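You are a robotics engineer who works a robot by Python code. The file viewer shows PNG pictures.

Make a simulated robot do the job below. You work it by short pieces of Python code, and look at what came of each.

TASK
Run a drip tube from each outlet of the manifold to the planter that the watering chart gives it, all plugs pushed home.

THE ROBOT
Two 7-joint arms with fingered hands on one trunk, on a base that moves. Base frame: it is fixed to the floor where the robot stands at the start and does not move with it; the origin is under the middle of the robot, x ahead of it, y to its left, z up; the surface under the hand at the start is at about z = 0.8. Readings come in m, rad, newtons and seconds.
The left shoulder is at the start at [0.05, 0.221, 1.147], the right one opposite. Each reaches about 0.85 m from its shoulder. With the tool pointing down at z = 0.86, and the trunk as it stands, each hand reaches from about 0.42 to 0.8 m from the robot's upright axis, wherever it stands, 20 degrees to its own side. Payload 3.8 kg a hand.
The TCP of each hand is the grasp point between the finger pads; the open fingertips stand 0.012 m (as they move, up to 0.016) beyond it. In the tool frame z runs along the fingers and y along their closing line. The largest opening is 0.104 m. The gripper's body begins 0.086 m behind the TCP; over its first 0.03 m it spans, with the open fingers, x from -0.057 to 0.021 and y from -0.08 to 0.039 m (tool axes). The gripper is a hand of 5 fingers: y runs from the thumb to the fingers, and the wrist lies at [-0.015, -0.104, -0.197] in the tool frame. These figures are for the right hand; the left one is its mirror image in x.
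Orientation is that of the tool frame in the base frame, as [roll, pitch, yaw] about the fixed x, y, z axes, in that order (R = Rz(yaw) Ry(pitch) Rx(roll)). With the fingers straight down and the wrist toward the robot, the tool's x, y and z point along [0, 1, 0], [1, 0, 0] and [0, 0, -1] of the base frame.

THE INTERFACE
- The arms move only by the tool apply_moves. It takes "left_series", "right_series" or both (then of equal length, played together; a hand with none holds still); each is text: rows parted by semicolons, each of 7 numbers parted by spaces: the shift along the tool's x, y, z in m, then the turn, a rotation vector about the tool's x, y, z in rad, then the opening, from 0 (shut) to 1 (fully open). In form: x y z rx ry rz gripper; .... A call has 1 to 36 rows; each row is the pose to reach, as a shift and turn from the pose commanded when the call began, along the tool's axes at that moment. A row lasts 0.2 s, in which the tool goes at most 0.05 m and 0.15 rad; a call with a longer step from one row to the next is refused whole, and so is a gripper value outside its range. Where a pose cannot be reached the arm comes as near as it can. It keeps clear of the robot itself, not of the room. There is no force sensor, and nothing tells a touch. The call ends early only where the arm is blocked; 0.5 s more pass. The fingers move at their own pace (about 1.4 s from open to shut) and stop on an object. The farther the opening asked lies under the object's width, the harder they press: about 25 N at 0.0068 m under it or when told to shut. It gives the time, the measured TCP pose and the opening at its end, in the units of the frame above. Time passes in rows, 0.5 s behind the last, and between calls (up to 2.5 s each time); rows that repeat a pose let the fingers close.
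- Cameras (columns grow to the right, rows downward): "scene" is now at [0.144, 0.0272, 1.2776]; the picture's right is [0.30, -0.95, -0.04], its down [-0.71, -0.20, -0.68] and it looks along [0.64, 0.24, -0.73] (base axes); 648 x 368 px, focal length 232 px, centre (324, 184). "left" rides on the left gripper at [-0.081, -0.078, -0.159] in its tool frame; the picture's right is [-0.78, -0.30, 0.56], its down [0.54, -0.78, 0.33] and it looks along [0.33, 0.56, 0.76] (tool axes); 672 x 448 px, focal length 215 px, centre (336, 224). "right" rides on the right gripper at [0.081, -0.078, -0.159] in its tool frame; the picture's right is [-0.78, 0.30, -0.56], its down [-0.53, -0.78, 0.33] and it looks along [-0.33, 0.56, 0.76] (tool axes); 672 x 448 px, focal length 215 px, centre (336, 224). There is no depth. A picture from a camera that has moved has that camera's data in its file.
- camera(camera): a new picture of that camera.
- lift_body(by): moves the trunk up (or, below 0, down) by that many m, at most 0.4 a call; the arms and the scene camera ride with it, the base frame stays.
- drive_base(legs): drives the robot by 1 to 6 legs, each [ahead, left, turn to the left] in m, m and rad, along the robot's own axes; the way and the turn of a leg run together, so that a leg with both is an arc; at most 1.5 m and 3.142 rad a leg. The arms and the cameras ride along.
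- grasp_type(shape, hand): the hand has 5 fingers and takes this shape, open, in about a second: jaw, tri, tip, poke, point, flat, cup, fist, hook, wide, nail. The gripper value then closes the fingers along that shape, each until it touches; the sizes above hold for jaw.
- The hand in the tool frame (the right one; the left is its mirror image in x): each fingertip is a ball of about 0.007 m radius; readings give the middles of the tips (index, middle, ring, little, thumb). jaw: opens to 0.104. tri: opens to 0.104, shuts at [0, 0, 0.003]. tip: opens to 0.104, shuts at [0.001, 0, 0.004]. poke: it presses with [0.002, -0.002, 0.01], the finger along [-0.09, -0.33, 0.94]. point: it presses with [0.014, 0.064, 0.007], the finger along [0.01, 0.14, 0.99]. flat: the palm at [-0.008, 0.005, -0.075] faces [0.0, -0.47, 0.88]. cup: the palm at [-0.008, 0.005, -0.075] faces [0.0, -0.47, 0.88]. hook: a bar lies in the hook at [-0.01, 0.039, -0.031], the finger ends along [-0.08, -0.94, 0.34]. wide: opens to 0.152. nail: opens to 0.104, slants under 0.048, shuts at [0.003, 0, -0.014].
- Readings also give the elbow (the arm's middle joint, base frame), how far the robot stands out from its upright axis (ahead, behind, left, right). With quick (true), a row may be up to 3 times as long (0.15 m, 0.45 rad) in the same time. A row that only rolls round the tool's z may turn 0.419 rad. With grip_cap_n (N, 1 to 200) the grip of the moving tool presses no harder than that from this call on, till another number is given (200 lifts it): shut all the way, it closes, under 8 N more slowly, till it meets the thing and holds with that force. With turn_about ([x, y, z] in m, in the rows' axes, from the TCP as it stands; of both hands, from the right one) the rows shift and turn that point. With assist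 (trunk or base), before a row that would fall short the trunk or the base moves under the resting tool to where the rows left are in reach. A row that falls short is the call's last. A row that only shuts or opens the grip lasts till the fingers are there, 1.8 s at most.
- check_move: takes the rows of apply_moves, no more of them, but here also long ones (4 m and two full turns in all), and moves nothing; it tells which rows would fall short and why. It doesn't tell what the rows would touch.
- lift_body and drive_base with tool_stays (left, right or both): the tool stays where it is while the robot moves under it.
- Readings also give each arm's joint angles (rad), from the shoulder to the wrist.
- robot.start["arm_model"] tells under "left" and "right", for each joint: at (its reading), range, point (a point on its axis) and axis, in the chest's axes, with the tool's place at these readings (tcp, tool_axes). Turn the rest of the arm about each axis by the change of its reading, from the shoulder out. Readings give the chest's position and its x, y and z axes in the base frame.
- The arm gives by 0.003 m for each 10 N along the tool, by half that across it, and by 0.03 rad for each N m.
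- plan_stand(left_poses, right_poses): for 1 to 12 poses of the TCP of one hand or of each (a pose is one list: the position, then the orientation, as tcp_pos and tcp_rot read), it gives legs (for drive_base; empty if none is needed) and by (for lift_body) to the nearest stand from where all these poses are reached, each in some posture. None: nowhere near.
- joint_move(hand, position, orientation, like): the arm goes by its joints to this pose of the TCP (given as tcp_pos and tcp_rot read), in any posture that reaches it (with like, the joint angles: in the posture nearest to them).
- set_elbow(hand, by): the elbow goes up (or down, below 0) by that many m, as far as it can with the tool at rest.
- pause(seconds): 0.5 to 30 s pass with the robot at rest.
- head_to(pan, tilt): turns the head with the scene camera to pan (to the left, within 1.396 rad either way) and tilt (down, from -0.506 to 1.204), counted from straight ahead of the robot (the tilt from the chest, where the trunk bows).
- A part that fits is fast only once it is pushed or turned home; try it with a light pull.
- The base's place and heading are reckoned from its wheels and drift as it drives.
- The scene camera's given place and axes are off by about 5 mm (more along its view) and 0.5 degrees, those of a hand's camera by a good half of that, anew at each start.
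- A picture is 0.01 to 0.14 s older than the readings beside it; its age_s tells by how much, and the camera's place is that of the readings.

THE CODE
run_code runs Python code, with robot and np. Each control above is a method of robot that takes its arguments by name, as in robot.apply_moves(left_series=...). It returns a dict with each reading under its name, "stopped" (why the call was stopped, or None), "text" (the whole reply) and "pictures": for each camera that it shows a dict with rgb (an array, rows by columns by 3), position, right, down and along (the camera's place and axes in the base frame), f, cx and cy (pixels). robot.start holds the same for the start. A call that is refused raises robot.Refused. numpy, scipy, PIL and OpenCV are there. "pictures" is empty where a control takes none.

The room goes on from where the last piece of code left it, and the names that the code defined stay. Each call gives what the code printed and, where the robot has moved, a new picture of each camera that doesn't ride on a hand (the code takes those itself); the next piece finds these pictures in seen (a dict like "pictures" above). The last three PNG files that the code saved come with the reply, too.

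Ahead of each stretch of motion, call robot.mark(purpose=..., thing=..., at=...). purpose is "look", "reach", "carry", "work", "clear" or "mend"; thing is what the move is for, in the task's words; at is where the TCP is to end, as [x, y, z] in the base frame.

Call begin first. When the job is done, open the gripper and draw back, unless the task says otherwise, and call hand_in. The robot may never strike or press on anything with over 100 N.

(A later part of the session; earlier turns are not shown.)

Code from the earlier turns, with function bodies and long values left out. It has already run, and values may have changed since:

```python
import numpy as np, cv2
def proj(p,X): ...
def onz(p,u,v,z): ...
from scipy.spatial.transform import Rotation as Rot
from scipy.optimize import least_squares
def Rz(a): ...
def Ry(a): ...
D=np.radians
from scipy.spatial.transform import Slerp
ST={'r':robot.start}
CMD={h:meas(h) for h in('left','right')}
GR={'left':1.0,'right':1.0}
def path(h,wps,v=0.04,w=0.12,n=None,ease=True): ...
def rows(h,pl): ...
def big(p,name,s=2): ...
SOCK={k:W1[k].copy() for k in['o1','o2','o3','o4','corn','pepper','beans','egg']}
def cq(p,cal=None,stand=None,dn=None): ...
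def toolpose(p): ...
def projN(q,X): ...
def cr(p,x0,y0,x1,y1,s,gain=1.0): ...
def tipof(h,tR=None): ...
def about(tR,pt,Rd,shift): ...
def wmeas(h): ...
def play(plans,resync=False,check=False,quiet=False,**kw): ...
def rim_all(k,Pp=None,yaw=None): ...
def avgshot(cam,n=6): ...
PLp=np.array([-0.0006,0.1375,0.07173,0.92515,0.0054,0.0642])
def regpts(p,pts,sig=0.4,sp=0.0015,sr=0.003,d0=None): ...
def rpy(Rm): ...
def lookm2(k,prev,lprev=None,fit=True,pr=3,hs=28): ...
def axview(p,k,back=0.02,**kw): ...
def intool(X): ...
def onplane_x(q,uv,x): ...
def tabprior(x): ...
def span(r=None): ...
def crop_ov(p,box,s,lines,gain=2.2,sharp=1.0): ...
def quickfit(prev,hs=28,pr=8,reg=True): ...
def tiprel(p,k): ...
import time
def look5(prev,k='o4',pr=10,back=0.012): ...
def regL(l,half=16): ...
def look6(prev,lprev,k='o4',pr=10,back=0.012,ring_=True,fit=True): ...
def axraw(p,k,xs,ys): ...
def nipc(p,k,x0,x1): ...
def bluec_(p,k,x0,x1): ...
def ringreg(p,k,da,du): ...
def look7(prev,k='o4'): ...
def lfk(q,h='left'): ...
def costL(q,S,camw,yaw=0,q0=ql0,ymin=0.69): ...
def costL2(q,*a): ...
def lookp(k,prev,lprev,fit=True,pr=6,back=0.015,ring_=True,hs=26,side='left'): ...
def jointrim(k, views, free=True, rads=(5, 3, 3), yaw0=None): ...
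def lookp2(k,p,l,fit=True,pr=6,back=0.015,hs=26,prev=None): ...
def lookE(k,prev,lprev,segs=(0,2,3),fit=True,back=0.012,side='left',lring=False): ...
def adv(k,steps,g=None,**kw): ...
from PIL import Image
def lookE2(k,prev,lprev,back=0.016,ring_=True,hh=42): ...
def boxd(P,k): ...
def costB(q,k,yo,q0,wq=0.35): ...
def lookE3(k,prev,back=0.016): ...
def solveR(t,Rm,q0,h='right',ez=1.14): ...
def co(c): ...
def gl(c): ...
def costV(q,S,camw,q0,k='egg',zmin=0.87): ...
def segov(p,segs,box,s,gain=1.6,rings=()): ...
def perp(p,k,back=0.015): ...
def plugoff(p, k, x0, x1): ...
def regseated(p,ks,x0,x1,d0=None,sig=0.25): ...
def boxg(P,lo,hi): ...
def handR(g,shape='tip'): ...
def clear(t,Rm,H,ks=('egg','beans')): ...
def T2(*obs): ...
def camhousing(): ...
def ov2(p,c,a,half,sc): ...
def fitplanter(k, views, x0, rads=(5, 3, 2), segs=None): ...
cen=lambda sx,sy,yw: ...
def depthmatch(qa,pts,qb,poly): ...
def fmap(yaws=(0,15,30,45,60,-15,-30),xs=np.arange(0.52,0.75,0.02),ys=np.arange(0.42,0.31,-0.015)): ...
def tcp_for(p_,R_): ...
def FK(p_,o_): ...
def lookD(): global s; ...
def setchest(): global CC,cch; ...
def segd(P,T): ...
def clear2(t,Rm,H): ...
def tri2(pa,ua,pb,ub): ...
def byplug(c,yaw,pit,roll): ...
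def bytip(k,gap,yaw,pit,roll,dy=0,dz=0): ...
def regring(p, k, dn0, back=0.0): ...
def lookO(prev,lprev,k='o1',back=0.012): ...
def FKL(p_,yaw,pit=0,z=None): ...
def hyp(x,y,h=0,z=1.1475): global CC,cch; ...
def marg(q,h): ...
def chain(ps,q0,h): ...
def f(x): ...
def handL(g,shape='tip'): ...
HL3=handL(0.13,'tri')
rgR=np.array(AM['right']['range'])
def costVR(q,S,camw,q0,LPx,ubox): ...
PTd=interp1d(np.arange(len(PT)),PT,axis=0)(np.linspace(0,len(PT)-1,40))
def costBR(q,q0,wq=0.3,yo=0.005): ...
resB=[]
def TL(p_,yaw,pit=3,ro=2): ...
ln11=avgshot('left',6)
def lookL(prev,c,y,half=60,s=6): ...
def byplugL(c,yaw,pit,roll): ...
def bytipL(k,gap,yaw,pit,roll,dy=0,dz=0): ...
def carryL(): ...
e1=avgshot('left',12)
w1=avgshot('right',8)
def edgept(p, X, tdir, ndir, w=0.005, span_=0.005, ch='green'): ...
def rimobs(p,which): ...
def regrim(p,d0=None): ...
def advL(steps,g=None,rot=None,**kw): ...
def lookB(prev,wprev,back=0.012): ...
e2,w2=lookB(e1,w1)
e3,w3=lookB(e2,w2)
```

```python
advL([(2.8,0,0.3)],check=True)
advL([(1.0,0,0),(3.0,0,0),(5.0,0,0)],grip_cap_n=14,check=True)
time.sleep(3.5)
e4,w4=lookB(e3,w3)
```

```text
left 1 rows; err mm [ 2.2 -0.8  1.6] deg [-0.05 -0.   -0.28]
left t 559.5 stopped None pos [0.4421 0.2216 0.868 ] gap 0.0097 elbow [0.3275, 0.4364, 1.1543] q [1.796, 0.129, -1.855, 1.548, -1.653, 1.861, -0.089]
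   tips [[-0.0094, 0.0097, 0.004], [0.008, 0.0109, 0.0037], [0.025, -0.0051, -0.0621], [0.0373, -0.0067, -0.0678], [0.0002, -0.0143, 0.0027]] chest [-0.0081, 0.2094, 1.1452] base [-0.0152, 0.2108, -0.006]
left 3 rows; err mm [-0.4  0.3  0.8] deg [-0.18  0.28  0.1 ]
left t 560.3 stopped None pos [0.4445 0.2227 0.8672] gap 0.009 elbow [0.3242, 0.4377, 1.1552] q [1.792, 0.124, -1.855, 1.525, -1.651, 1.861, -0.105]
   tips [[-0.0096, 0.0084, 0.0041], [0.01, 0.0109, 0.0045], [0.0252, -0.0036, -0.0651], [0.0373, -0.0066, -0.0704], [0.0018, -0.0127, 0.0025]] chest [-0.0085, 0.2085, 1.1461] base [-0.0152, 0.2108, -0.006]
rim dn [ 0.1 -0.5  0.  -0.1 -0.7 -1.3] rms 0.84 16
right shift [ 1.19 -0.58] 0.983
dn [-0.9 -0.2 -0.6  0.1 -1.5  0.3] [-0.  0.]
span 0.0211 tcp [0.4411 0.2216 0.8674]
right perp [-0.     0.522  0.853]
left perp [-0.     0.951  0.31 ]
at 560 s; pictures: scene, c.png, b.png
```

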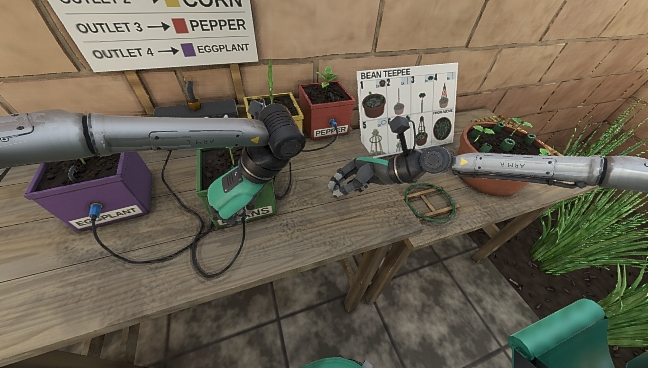

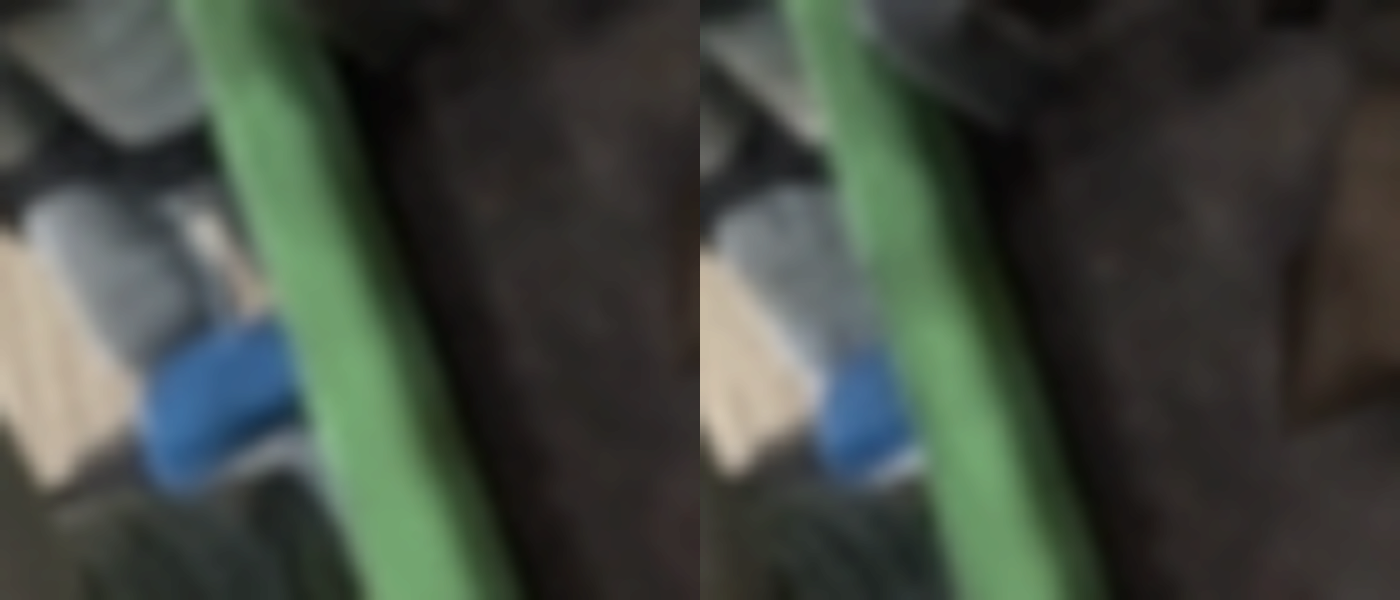

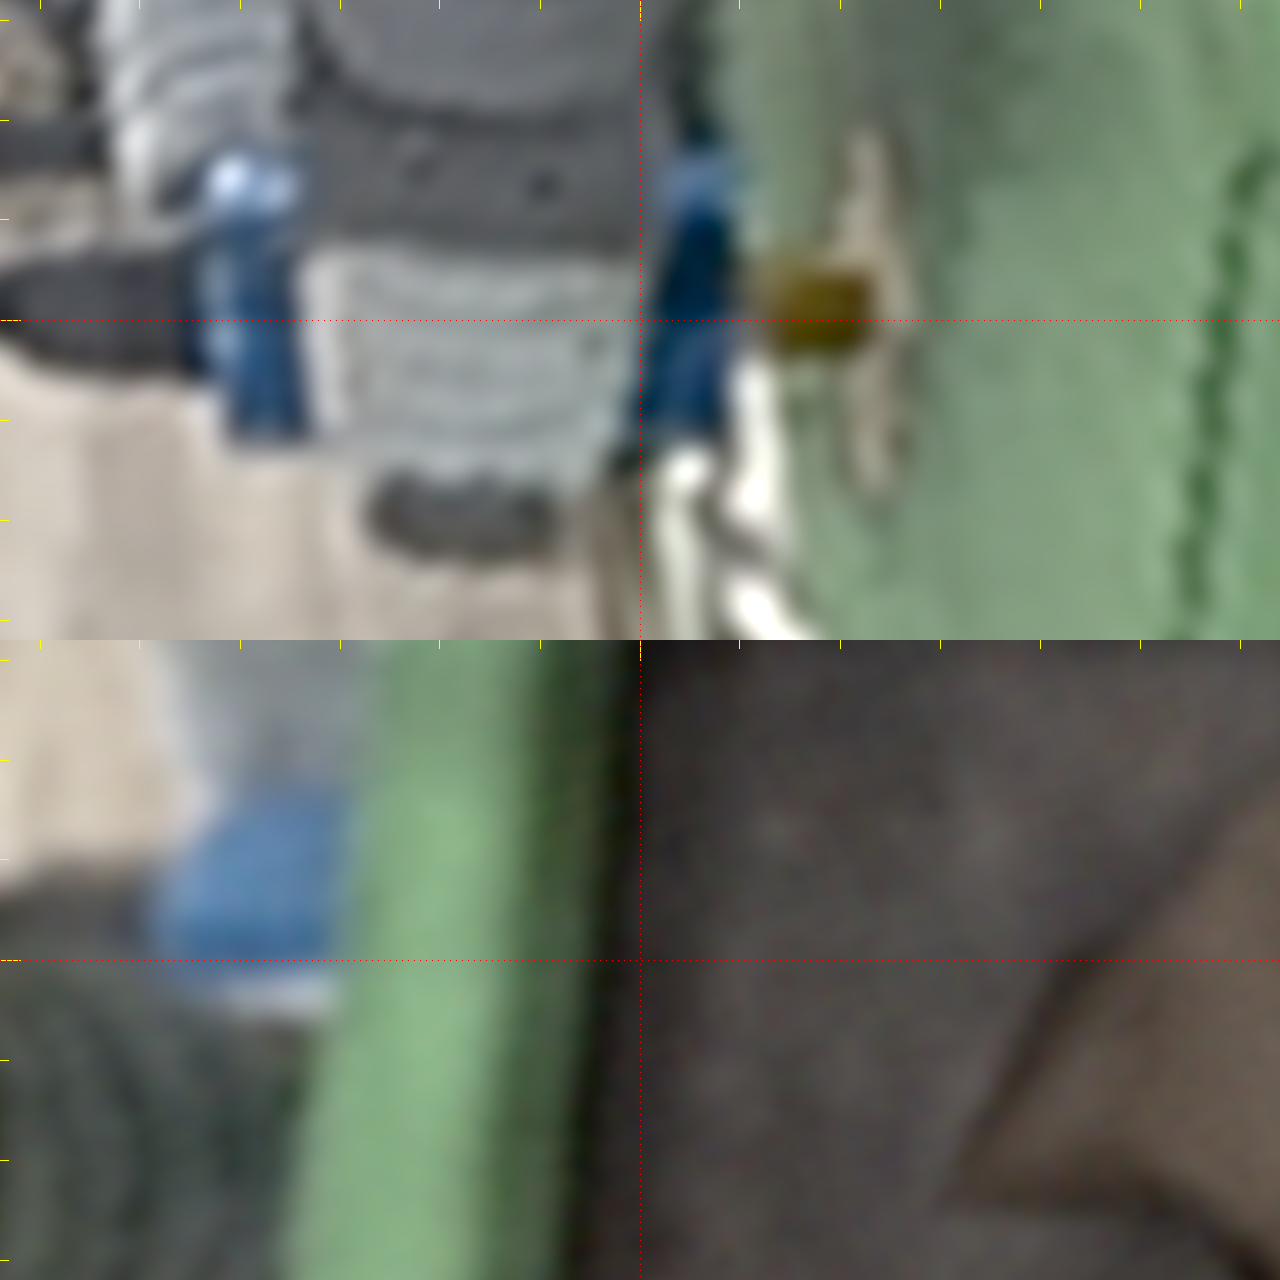

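```python
setchest()
# how far has the planter moved? compare its rim with the corn planter's in the right camera
def ecc(a,b,box):
    sl_=(slice(box[1],box[3]),slice(box[0],box[2]));cc,W=cv2.findTransformECC(a['rgb'][sl_].astype('f4')[...,1],b['rgb'][sl_].astype('f4')[...,1],np.eye(2,3,dtype='f4'),cv2.MOTION_TRANSLATION);return W[:,2].round(2),round(cc,3)
big(w4,'a.png');u=proj(cq(w1),SOCK['beans']).astype(int);uc=proj(cq(w1),SOCK['corn']).astype(int)
print('beans',ecc(w1,w4,(u[0]-45,u[1]-75,u[0]+75,u[1]-8)),'corn',ecc(w1,w4,(uc[0]-40,uc[1]-40,uc[0]+60,uc[1]+30)),'px per mm in x',(proj(cq(w1),SOCK['beans']+[0.031,-0.07,0.03])-proj(cq(w1),SOCK['beans']+[0.03,-0.07,0.03])).round(2))
print([(k_,round(e*1000,1)) for k_,X,nd,e,c_ in rimobs({**e4,'dn':e3['dn']},('front','right','back'))])
tL,RL=wmeas('left');ql=np.array(ST['r']['left_joint angles']);_,_,jl=lfk(ql,'left');PLh=tL+HL3[:,:3]@RL.T
OBS=np.vstack([np.c_[PLh,HL3[:,3]],[np.r_[jl[3]+(jl[5]-jl[3])*w,0.05] for w in np.linspace(0,1,6)]]);OBS=np.vstack([OBS,OBS+[0.008,0,0,0]])
qr=np.array(ST['r']['right_joint angles']);offR=wmeas('right')[0]-lfk(qr,'right')[0];HRb=handR(0.3,'tri')
def rbody(q):
    t,Rm,js=lfk(q,'right');t=t+offR;P=t+HRb[:,:3]@Rm.T
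    S=np.vstack([np.c_[P,HRb[:,3]],[np.r_[js[3]+(js[5]-js[3])*u,0.05] for u in (0,0.25,0.5,0.75,1)]]);return t,Rm,js,P,S
def costBR(q,q0,wq=0.25):
    t,Rm,js,P,S=rbody(q);d=boxd(P-[0.002,0,0],'beans')-HRb[:,3];m=(P[0]+P[19])/2
    dd=(np.linalg.norm(S[:,None,:3]-OBS[None,:,:3],axis=2)-S[:,3][:,None]-OBS[:,3][None]).min(1);dt=np.linalg.norm(P[:,None]-PTd[None],axis=2).min(1)-HRb[:,3];oth=[i for i in range(len(P)) if i not in(0,19)]
    return np.r_[(P[0,0]-0.6105)*300,(P[19,0]-0.6105)*300,(m[1]-0.222)*80,(max(P[0,2],P[19,2])-0.913)*200,np.maximum(0,0.004-d[oth])*400,wq*(q-q0),np.maximum(0,0.04-dd)*80,np.maximum(0,0.018-dt)*100,
        np.maximum(0,HRb[:,3]+0.02-boxd(P,'corn'))*100,np.maximum(0,abs(q-rgR.mean(1))/((rgR[:,1]-rgR[:,0])/2)-0.88)*30,max(0,0.45-q[5])*30,max(0,0.7-q[3])*10,max(0,1.10-js[3][2])*30]
resB2=[]
for q0 in (resB[8][3],resB[7][3],(resB[8][3]+resB[7][3])/2):
    so=least_squares(costBR,q0,args=(qr,),max_nfev=100);t_,R_,js,P,S=rbody(so.x);dd=(np.linalg.norm(S[:,None,:3]-OBS[None,:,:3],axis=2)-S[:,3][:,None]-OBS[:,3][None]).min()
    resB2.append((t_,R_,so.x));print(round(so.cost,2),so.x.round(2),'tcp',t_.round(3),'z',R_[:,2].round(2),'y',R_[:,1].round(2),'tips',P[[0,19,1]].round(3).tolist(),'wrist',P[17].round(2),'cam',P[18].round(2),'elb',js[3].round(2),'dL',dd.round(3),'rot',np.degrees(Rot.from_matrix(R_@CMD['right'][1].T).magnitude()).round())
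```

```text
beans (array([ 1.15, -0.89], dtype=float32), 0.971) corn (array([0.32, 0.12], dtype=float32), 0.986) px per mm in x [ 0.25 -0.85]
[('front', 2.0), ('front', 1.9), ('front', 2.1), ('front', 2.0), ('front', 1.9), ('front', 2.6), ('right', 0.1), ('right', 0.2), ('right', 0.3), ('right', 0.3), ('right', 0.3), ('back', -1.5), ('back', -1.2)]
0.65 [ 1.78  0.21 -1.85  0.76 -0.9   1.16 -2.66] tcp [0.593 0.21  0.926] z [-0.56  0.43 -0.7 ] y [ 0.82  0.22 -0.52] tips [[0.611, 0.224, 0.915], [0.61, 0.209, 0.907], [0.572, 0.206, 0.936]] wrist [0.62 0.09 1.11] cam [0.62 0.19 1.14] elb [ 0.32 -0.05  1.15] dL 0.035 rot 38.0
2.27 [ 2.05 -0.06 -2.29  0.83 -0.96  1.13 -2.44] tcp [0.59  0.223 0.93 ] z [-0.41 -0.01 -0.91] y [ 0.91  0.02 -0.41] tips [[0.61, 0.231, 0.917], [0.611, 0.214, 0.917], [0.568, 0.222, 0.936]] wrist [0.58 0.21 1.15] cam [0.58 0.31 1.12] elb [0.31 0.02 1.22] dL 0.018 rot 58.0
2.27 [ 2.05 -0.07 -2.29  0.83 -0.96  1.13 -2.43] tcp [0.59  0.223 0.93 ] z [-0.4  -0.01 -0.91] y [ 0.91  0.01 -0.4 ] tips [[0.61, 0.231, 0.917], [0.611, 0.214, 0.917], [0.568, 0.223, 0.936]] wrist [0.58 0.21 1.15] cam [0.58 0.31 1.12] elb [0.31 0.02 1.22] dL 0.018 rot 58.0
at 560 s; pictures: a.png
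```

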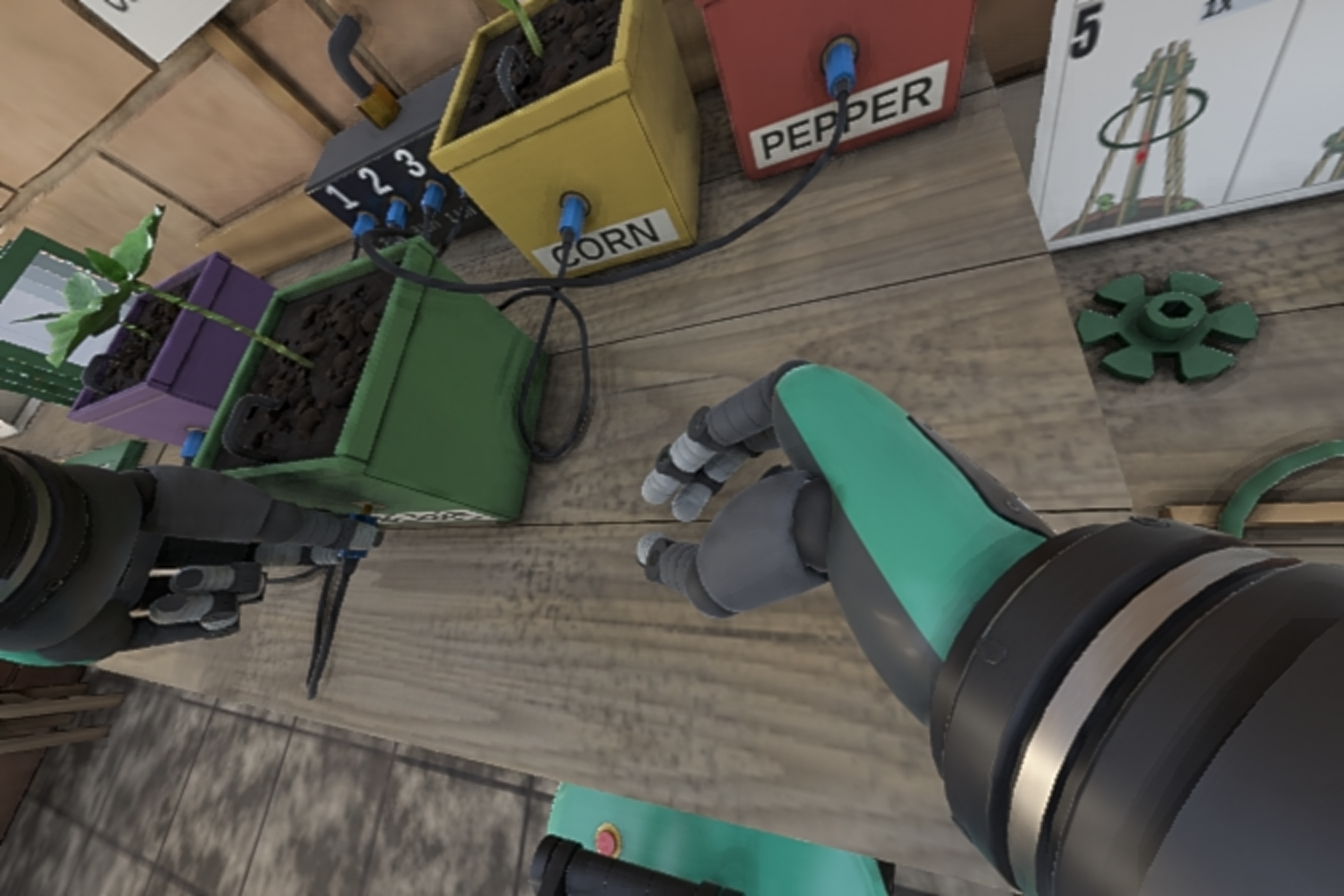

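```python
tB,RB_,qB=resB2[0];tr,Rr=CMD['right'];sl=Slerp([0,1],Rot.from_matrix([Rr,RB_]))
W=[(np.array([0.505,0.01,0.965]),sl(0.4).as_matrix(),0.2),(np.array([0.585,0.115,1.015]),sl(0.85).as_matrix(),0.3),(np.array([0.606,0.205,0.975]),RB_,0.3),(tB+[0.009,0,0.001],RB_,0.3)]
pR=path('right',W,v=0.03);print(len(pR));q_=qr
for p_,R_,g_ in pR:
    q_,e,js=solveR(p_-offR,R_,q_,'right',ez=1.15);t_,_,js,P,S=rbody(q_)
    dd=(np.linalg.norm(S[:,None,:3]-OBS[None,:,:3],axis=2)-S[:,3][:,None]-OBS[:,3][None]).min();dt=(np.linalg.norm(P[:,None]-PTd[None],axis=2).min(1)-HRb[:,3]).min()
    print(p_.round(3),q_.round(1),'L',round(dd*1000),'tube',round(dt*1000),'beans',round((boxd(P,'beans')-HRb[:,3]).min()*1000),'corn',round((boxd(P,'corn')-HRb[:,3]).min()*1000))
print(robot.check_move(right_series=rows('right',pR))['text'][:700])
```

```text
16
[0.452 0.006 0.872] [ 2.1  1.4 -2.4  2.  -1.1  0.3 -2.5] L 130 tube 88 beans 127 corn 172
[0.462 0.006 0.895] [ 2.1  1.4 -2.3  2.  -1.1  0.5 -2.4] L 128 tube 82 beans 126 corn 160
[0.475 0.007 0.923] [ 2.   1.3 -2.1  1.9 -1.1  0.6 -2.4] L 122 tube 78 beans 124 corn 145
[0.49  0.008 0.946] [ 1.9  1.3 -1.9  1.8 -1.1  0.8 -2.4] L 111 tube 77 beans 123 corn 133
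[0.504 0.01  0.964] [ 1.8  1.2 -1.8  1.7 -1.1  0.9 -2.4] L 105 tube 77 beans 123 corn 123
[0.521 0.018 0.979] [ 1.8  1.1 -1.7  1.6 -1.1  1.  -2.4] L 100 tube 75 beans 119 corn 113
[0.54  0.037 0.993] [ 1.8  1.  -1.6  1.5 -1.1  1.1 -2.4] L 92 tube 71 beans 107 corn 104
[0.558 0.063 1.005] [ 1.8  0.8 -1.5  1.3 -1.1  1.2 -2.5] L 65 tube 65 beans 93 corn 96
[0.574 0.091 1.012] [ 1.7  0.7 -1.5  1.2 -1.2  1.3 -2.5] L 43 tube 60 beans 81 corn 90
[0.586 0.117 1.015] [ 1.7  0.5 -1.4  1.  -1.2  1.3 -2.5] L 30 tube 55 beans 70 corn 86
[0.594 0.146 1.01 ] [ 1.7  0.4 -1.4  0.9 -1.2  1.4 -2.5] L 25 tube 50 beans 60 corn 77
[0.601 0.178 0.998] [ 1.7  0.3 -1.4  0.8 -1.2  1.4 -2.6] L 29 tube 50 beans 50 corn 63
[0.606 0.201 0.982] [ 1.7  0.2 -1.5  0.6 -1.2  1.4 -2.6] L 41 tube 51 beans 37 corn 52
[0.606 0.207 0.962] [ 1.8  0.2 -1.6  0.6 -1.1  1.3 -2.7] L 41 tube 42 beans 21 corn 43
[0.604 0.21  0.939] [ 1.8  0.1 -1.8  0.6 -0.9  1.2 -2.7] L 33 tube 27 beans 12 corn 23
[0.602 0.21  0.927] [ 1.8  0.1 -1.9  0.6 -0.8  1.2 -2.7] L 30 tube 18 beans 5 corn 13
every row is in reach
right fingertips at the last pose, as now bent (base frame): [[0.614, 0.226, 0.921], [0.614, 0.21, 0.913], [0.629, 0.166, 0.957], [0.631, 0.153, 0.956], [0.593, 0.211, 0.932]]
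at 560 s; pictures: scene
```

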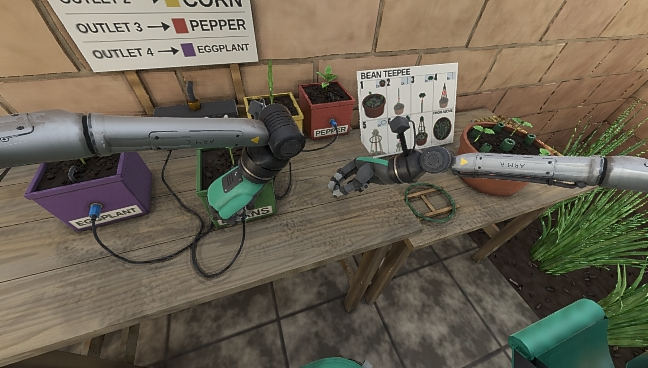

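```python
W[-1]=(tB+[0.007,0,0.001],RB_,0.3);W[1]=(np.array([0.592,0.11,1.015]),sl(0.85).as_matrix(),0.3)
pR=path('right',W,v=0.03);t,Rm=CMD['left']
robot.mark(purpose='reach',thing='beans planter, to steady it against the push',at=tB.tolist())
play({'right':pR,'left':[(t+[-0.0015,0,0],Rm,0.0)]},check=True)
time.sleep(3.5)
e5=avgshot('left',2);e5=avgshot('left',10);regrim(e5);big(e5,'a.png')
w5=avgshot('right',6);w5['dn']=np.zeros(6);t,Rm=toolpose(w5);tp=np.array(ST['r']['right_fingertips']);print([(t+Rm@tp[i]).round(4) for i in(0,1,4)])
Image.fromarray(segov(w5,rim_all('beans')[0],(180,110,480,380),4,gain=1.7)).save('b.png')
```

```text
right 16 rows; err mm [ 1.   0.2 -0.2] deg [ 0.15  0.06 -0.44]
right t 564.0 stopped None pos [0.6032 0.2123 0.927 ] gap 0.0305 elbow [0.3216, -0.0335, 1.1389] q [1.752, 0.161, -1.813, 0.654, -0.913, 1.197, -2.686]
   tips [[0.0092, 0.023, 0.0035], [-0.0096, 0.0231, 0.0036], [-0.025, -0.0069, -0.0555], [-0.0363, -0.0073, -0.0609], [-0.0001, -0.023, 0.0031]] chest [-0.0076, 0.2091, 1.1467] base [-0.0152, 0.2108, -0.006]
left 16 rows; err mm [ 0.8 -1.   1.3] deg [-0.18  0.16  0.1 ]
left t 564.0 stopped None pos [0.4442 0.2214 0.8677] gap 0.0087 elbow [0.3228, 0.4361, 1.1581] q [1.805, 0.117, -1.871, 1.525, -1.639, 1.847, -0.099]
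   tips [[-0.0096, 0.0084, 0.0041], [0.01, 0.0109, 0.0045], [0.0252, -0.0036, -0.0651], [0.0373, -0.0066, -0.0704], [0.0011, -0.0127, 0.0035]] chest [-0.0076, 0.2091, 1.1467] base [-0.0152, 0.2108, -0.006]
rim dn [-0.7 -1.3  1.   0.2 -0.5 -0.2] rms 0.78 16
[array([0.6195, 0.2264, 0.918 ]), array([0.6181, 0.2101, 0.9087]), array([0.581 , 0.2082, 0.9375])]
at 564 s; pictures: scene, a.png, b.png
```

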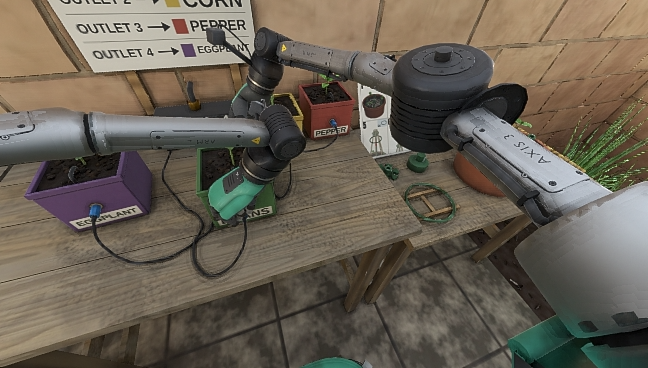

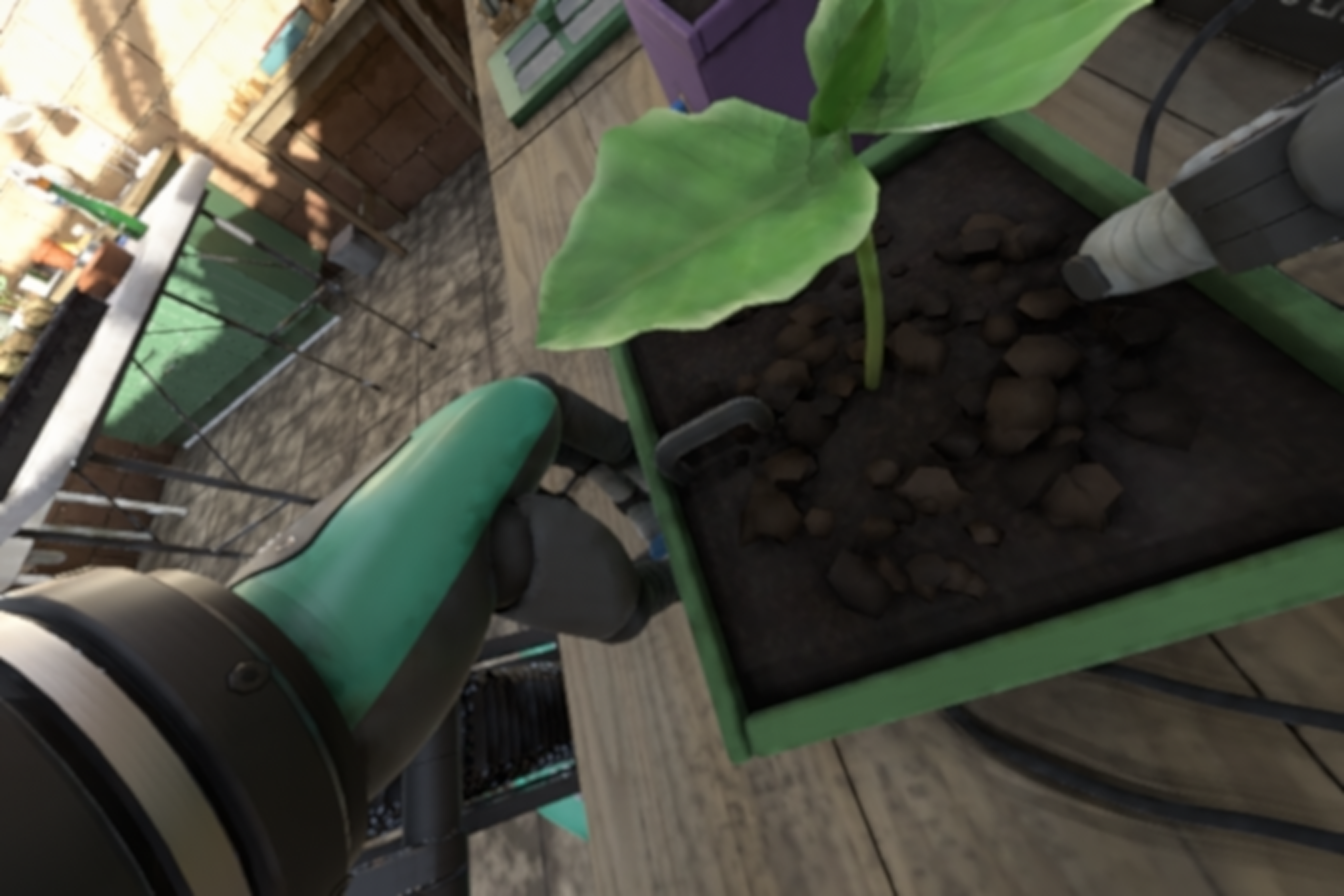

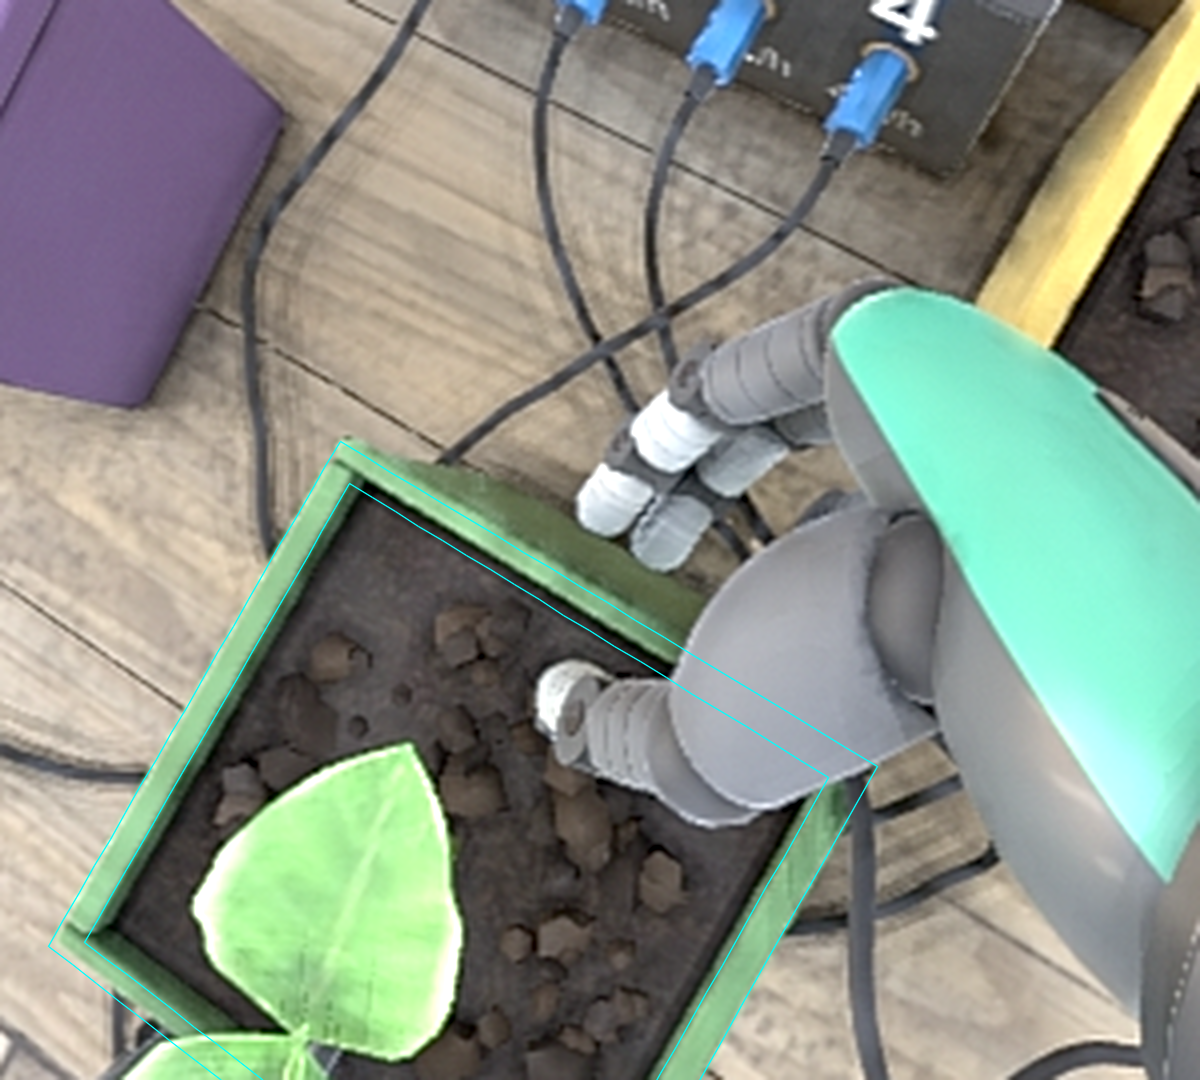

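```python
tr,Rr=CMD['right'];t,Rm=CMD['left']
pR=[(tr+np.array(d)*1e-3,Rr,0.3) for d in[(-5,0,-2),(-9,0,-2.5),(-10,0,-2.5),(-10.5,0,-2.5),(-11,0,-2.5)]]
pL=[(t+np.array(d)*1e-3,Rm,0.0) for d in[(0,0,0),(1.5,0,0),(4.5,0,0),(7.5,0,0),(10.5,0,0)]]
robot.mark(purpose='work',thing='plug into the beans planter, push home',at=pL[-1][0].tolist())
play({'right':pR,'left':pL},grip_cap_n=22,check=True)
time.sleep(3.5)
def lookF(prev):
    p=avgshot('left',2);p=avgshot('left',10);p['dn']=prev['dn'].copy();regrim2(p);w=avgshot('right',6);w['dn']=np.zeros(6)
    tp=np.array(ST['r']['left_fingertips']);print('span',round(tp[0][1]-tp[4][1],4),'tcp rel. inlet',((toolpose(p)[0]-SOCK['beans'])*1000).round(1))
    Image.fromarray(np.hstack([cr(x,300,232,370,292,10,2.2) for x in (prev,p)])).save('c.png');Image.fromarray(segov(w,rim_all('beans')[0],(130,110,480,448),3,gain=1.7)).save('b.png');return p,w
def regrim2(p):
    bias={'front':0.0,'right':0.0002,'right_in':0.0002,'front_in':0.0,'back':0.0}
    for it in range(3):
        ob=[(k_,X,nd,e) for k_,X,nd,e,c_ in rimobs(p,('front','right','right_in')) if c_>14];uv=[proj(cq(p),X+nd*e) for k_,X,nd,e in ob]
        def f(d):
            q=cq(p,dn=d);return np.r_[[((onz(q,*u,X[2])-X)@nd-bias[k_])/0.00025 for (k_,X,nd,e),u in zip(ob,uv)],d/np.array([.004]*3+[.001]*3)]
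        so=least_squares(f,p['dn'],x_scale=0.001,loss='soft_l1');p['dn']=so.x
    print('rim dn',(so.x*1000).round(1),'rms',np.sqrt((so.fun[:-6]**2).mean()).round(2),len(ob))
for p_ in(e3,e4,e5):regrim2(p_);print(((toolpose(p_)[0]-SOCK['beans'])*1000).round(1))
e6,w6=lookF(e5)
```

```text
right 5 rows; err mm [ 1.8 -0.2  0.5] deg [ 0.06 -0.33 -0.55]
right t 565.5 stopped None pos [0.593  0.212  0.9252] gap 0.0326 elbow [0.3234, -0.0537, 1.1536] q [1.791, 0.225, -1.869, 0.792, -0.885, 1.134, -2.641]
   tips [[0.0092, 0.0237, 0.0037], [-0.0097, 0.0249, 0.0046], [-0.025, -0.0069, -0.0555], [-0.0363, -0.0073, -0.0609], [-0.0001, -0.023, 0.0031]] chest [-0.0081, 0.209, 1.1466] base [-0.0152, 0.2108, -0.006]
left 5 rows; err mm [-2.2  0.6  1.3] deg [-0.08  0.51  0.  ]
left t 565.5 stopped None pos [0.4517 0.223  0.8677] gap 0.0067 elbow [0.327, 0.4312, 1.1626] q [1.803, 0.11, -1.873, 1.489, -1.641, 1.845, -0.133]
   tips [[-0.0096, 0.0084, 0.0041], [0.0092, 0.0106, 0.0041], [0.0252, -0.0036, -0.0651], [0.0373, -0.0066, -0.0704], [0.0011, -0.0127, 0.0035]] chest [-0.0081, 0.209, 1.1466] base [-0.0152, 0.2108, -0.006]
rim dn [-1.8  0.6  0.9 -0.   0.   0.1] rms 0.33 15
[-26.5   3.5   2.9]
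rim dn [-0.  -0.3  0.4 -0.1 -0.1 -0.2] rms 0.28 14
[-20.9   4.7   3.4]
rim dn [-0.7 -0.7  1.9 -0.  -0.1 -0.2] rms 0.27 14
[-21.1   3.5   2.7]
rim dn [-4.1 -0.4  2.2 -0.1 -0.1 -0.1] rms 0.36 13
span 0.0211 tcp rel. inlet [-15.6   4.    3.6]
at 565 s; pictures: scene, c.png, b.png
```

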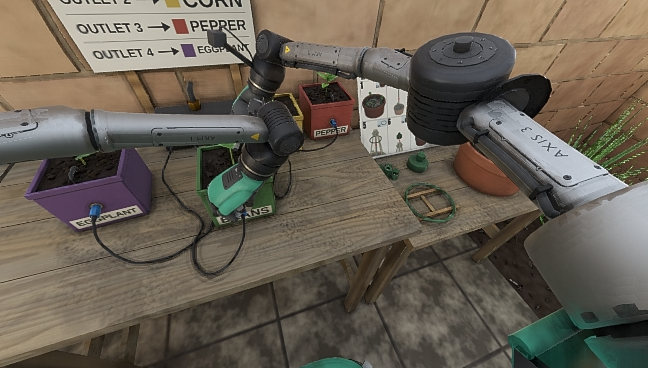

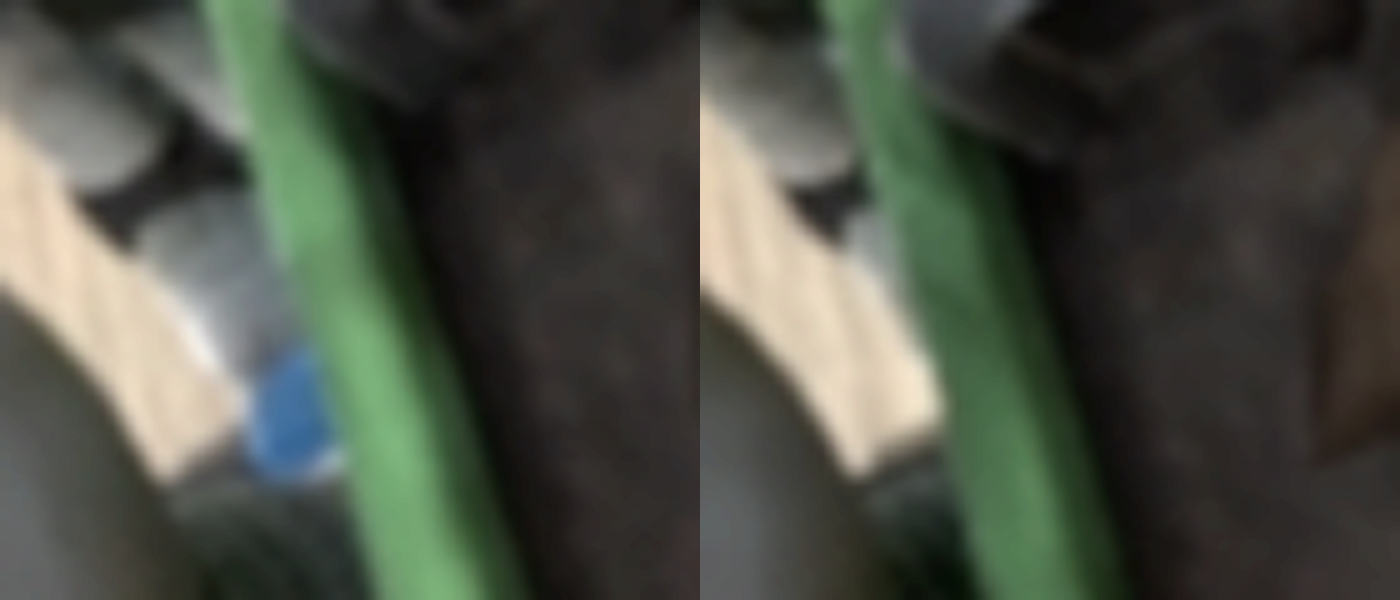

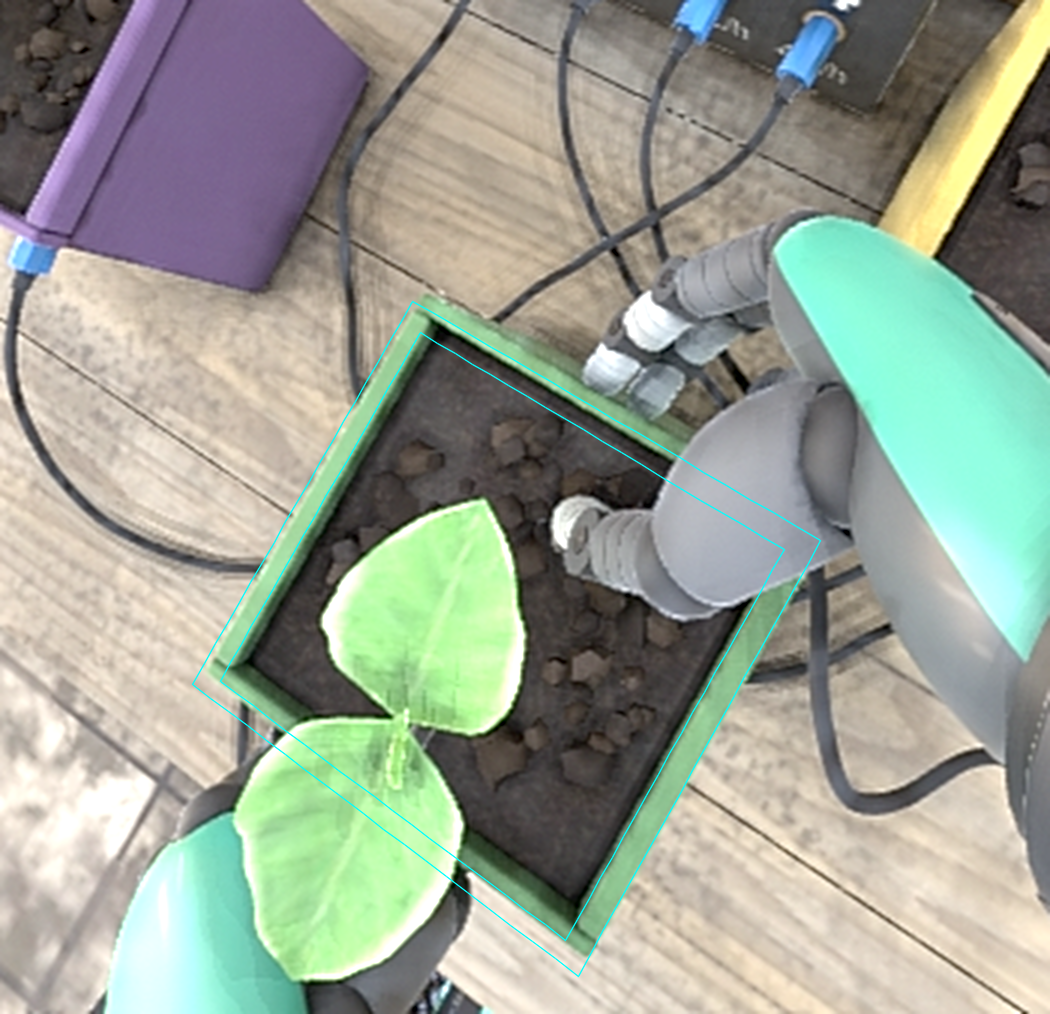

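```python
tr,Rr=CMD['right'];t,Rm=CMD['left']
play({'right':[(tr+np.array(d)*1e-3,Rr,0.3) for d in[(-0.8,0,0),(-1.5,0,0)]],'left':[(t+np.array(d)*1e-3,Rm,0.0) for d in[(1.8,0,0),(3.5,0,0)]]},check=True)
time.sleep(3.5)
e7,w7=lookF(e6)
```

```text
right 2 rows; err mm [3.6 0.  0.8] deg [ 0.04 -0.58 -0.57]
right t 566.4 stopped None pos [0.5933 0.2122 0.9255] gap 0.0332 elbow [0.3185, -0.0493, 1.1555] q [1.792, 0.23, -1.869, 0.803, -0.888, 1.127, -2.635]
   tips [[0.0085, 0.0243, 0.0034], [-0.0097, 0.0249, 0.0046], [-0.025, -0.0069, -0.0555], [-0.0363, -0.0073, -0.0609], [-0.0001, -0.023, 0.0031]] chest [-0.0077, 0.2092, 1.1466] base [-0.0152, 0.2109, -0.006]
left 2 rows; err mm [-3.7  0.2 -0.1] deg [-0.02  0.46 -0.05]
left t 566.4 stopped None pos [0.4537 0.2226 0.8663] gap 0.0073 elbow [0.3262, 0.4306, 1.157] q [1.803, 0.106, -1.873, 1.482, -1.641, 1.845, -0.136]
   tips [[-0.0077, 0.0089, 0.0042], [0.0088, 0.0105, 0.0037], [0.0252, -0.0036, -0.0651], [0.0373, -0.0066, -0.0704], [0.0011, -0.0127, 0.0035]] chest [-0.0077, 0.2092, 1.1466] base [-0.0152, 0.2109, -0.006]
rim dn [-3.3  1.2  0.7 -0.2 -0.3 -0.5] rms 0.6 13
span 0.0216 tcp rel. inlet [-14.7   3.8   3.3]
at 566 s; pictures: scene, c.png, b.png
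```

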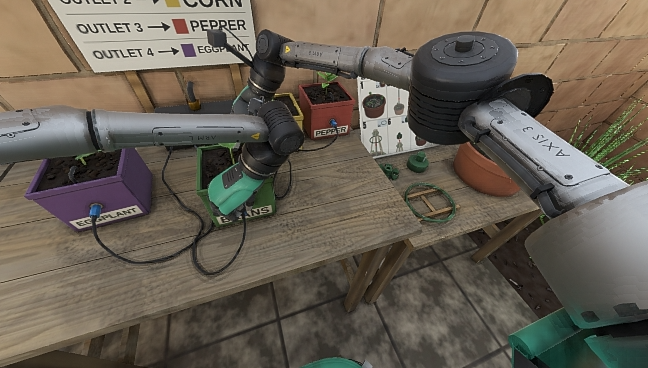

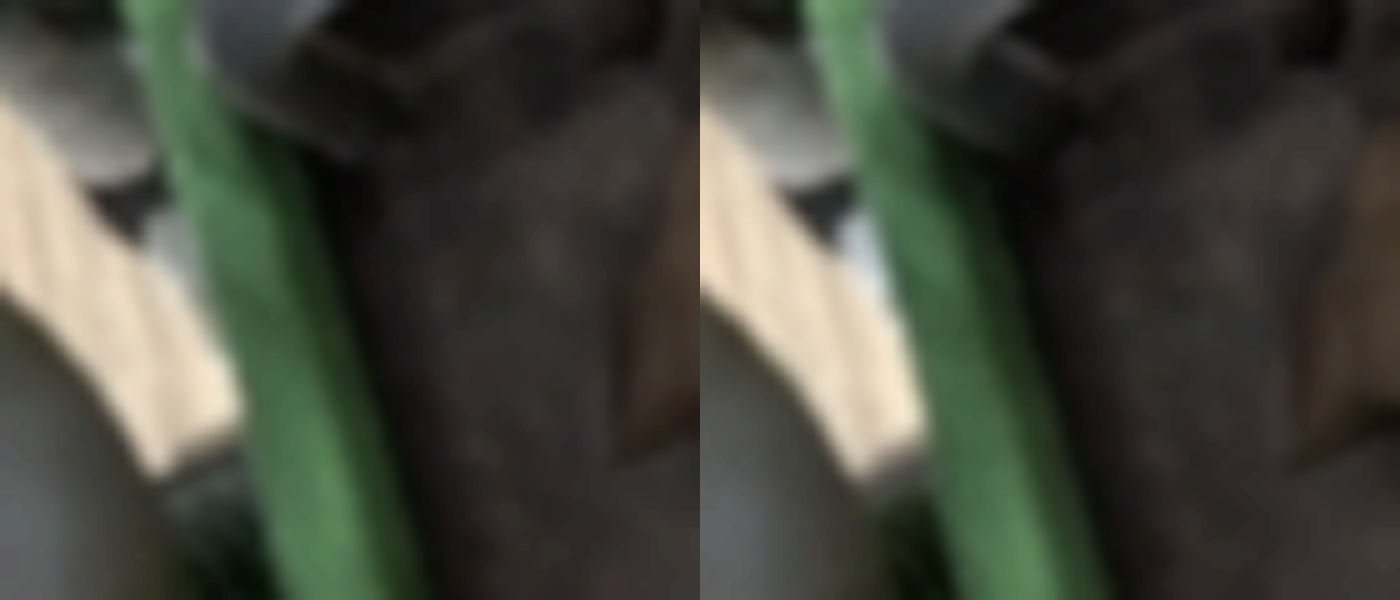

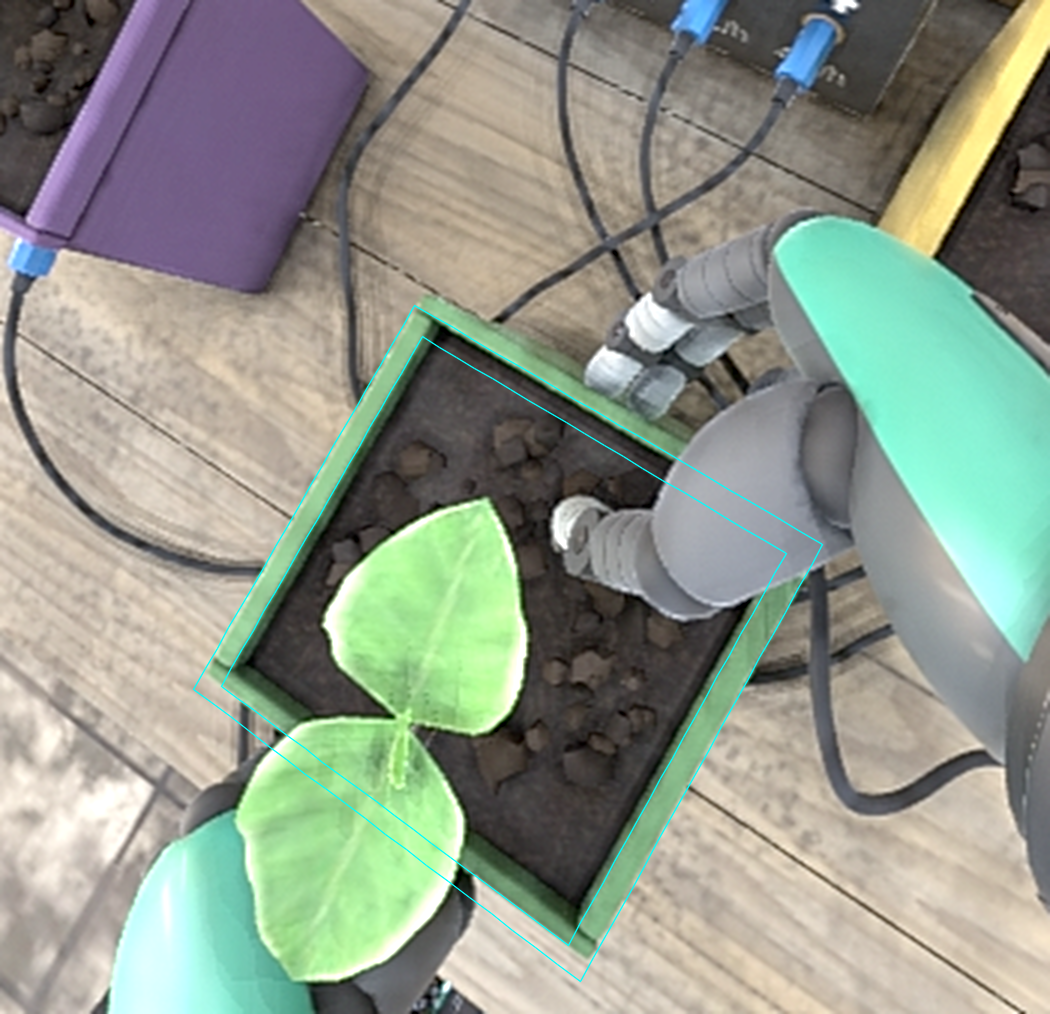

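```python
tr,Rr=CMD['right'];t,Rm=CMD['left']
robot.mark(purpose='work',thing='plug in the beans planter, light pull',at=(t+[-0.0085,0,0]).tolist())
play({'right':[(tr+np.array(d)*1e-3,Rr,0.3) for d in[(3,0,0),(5.5,0,0),(5.5,0,0)]],'left':[(t+np.array(d)*1e-3,Rm,0.0) for d in[(-3,0,0),(-6,0,0),(-9,0,0)]]},grip_cap_n=8,check=True)
time.sleep(3.5)
e8,w8=lookF(e7)
```

```text
right 3 rows; err mm [ 4.2  0.7 -1.1] deg [ 0.18 -0.24 -0.27]
right t 567.5 stopped None pos [0.5994 0.2128 0.9236] gap 0.0295 elbow [0.3201, -0.0465, 1.1514] q [1.78, 0.204, -1.861, 0.749, -0.881, 1.15, -2.66]
   tips [[0.0097, 0.0207, 0.0039], [-0.0091, 0.0203, 0.0028], [-0.025, -0.0069, -0.0555], [-0.0363, -0.0073, -0.0609], [-0.0001, -0.023, 0.0031]] chest [-0.0077, 0.2075, 1.1473] base [-0.0149, 0.2108, -0.006]
left 3 rows; err mm [ 4.  -1.   1.8] deg [-0.18  0.16  0.05]
left t 567.5 stopped None pos [0.4524 0.2214 0.8682] gap 0.0083 elbow [0.3261, 0.4341, 1.158] q [1.805, 0.113, -1.871, 1.506, -1.644, 1.845, -0.115]
   tips [[-0.0086, 0.0088, 0.0044], [0.0088, 0.0105, 0.0037], [0.0252, -0.0036, -0.0651], [0.0373, -0.0066, -0.0704], [-0.001, -0.0142, 0.0031]] chest [-0.0077, 0.2075, 1.1473] base [-0.0149, 0.2108, -0.006]
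rim dn [-2.6  1.9  0.8 -0.2 -0.3 -0.5] rms 0.47 13
span 0.023 tcp rel. inlet [-16.2   3.9   3.9]
at 567 s; pictures: scene, c.png, b.png
```

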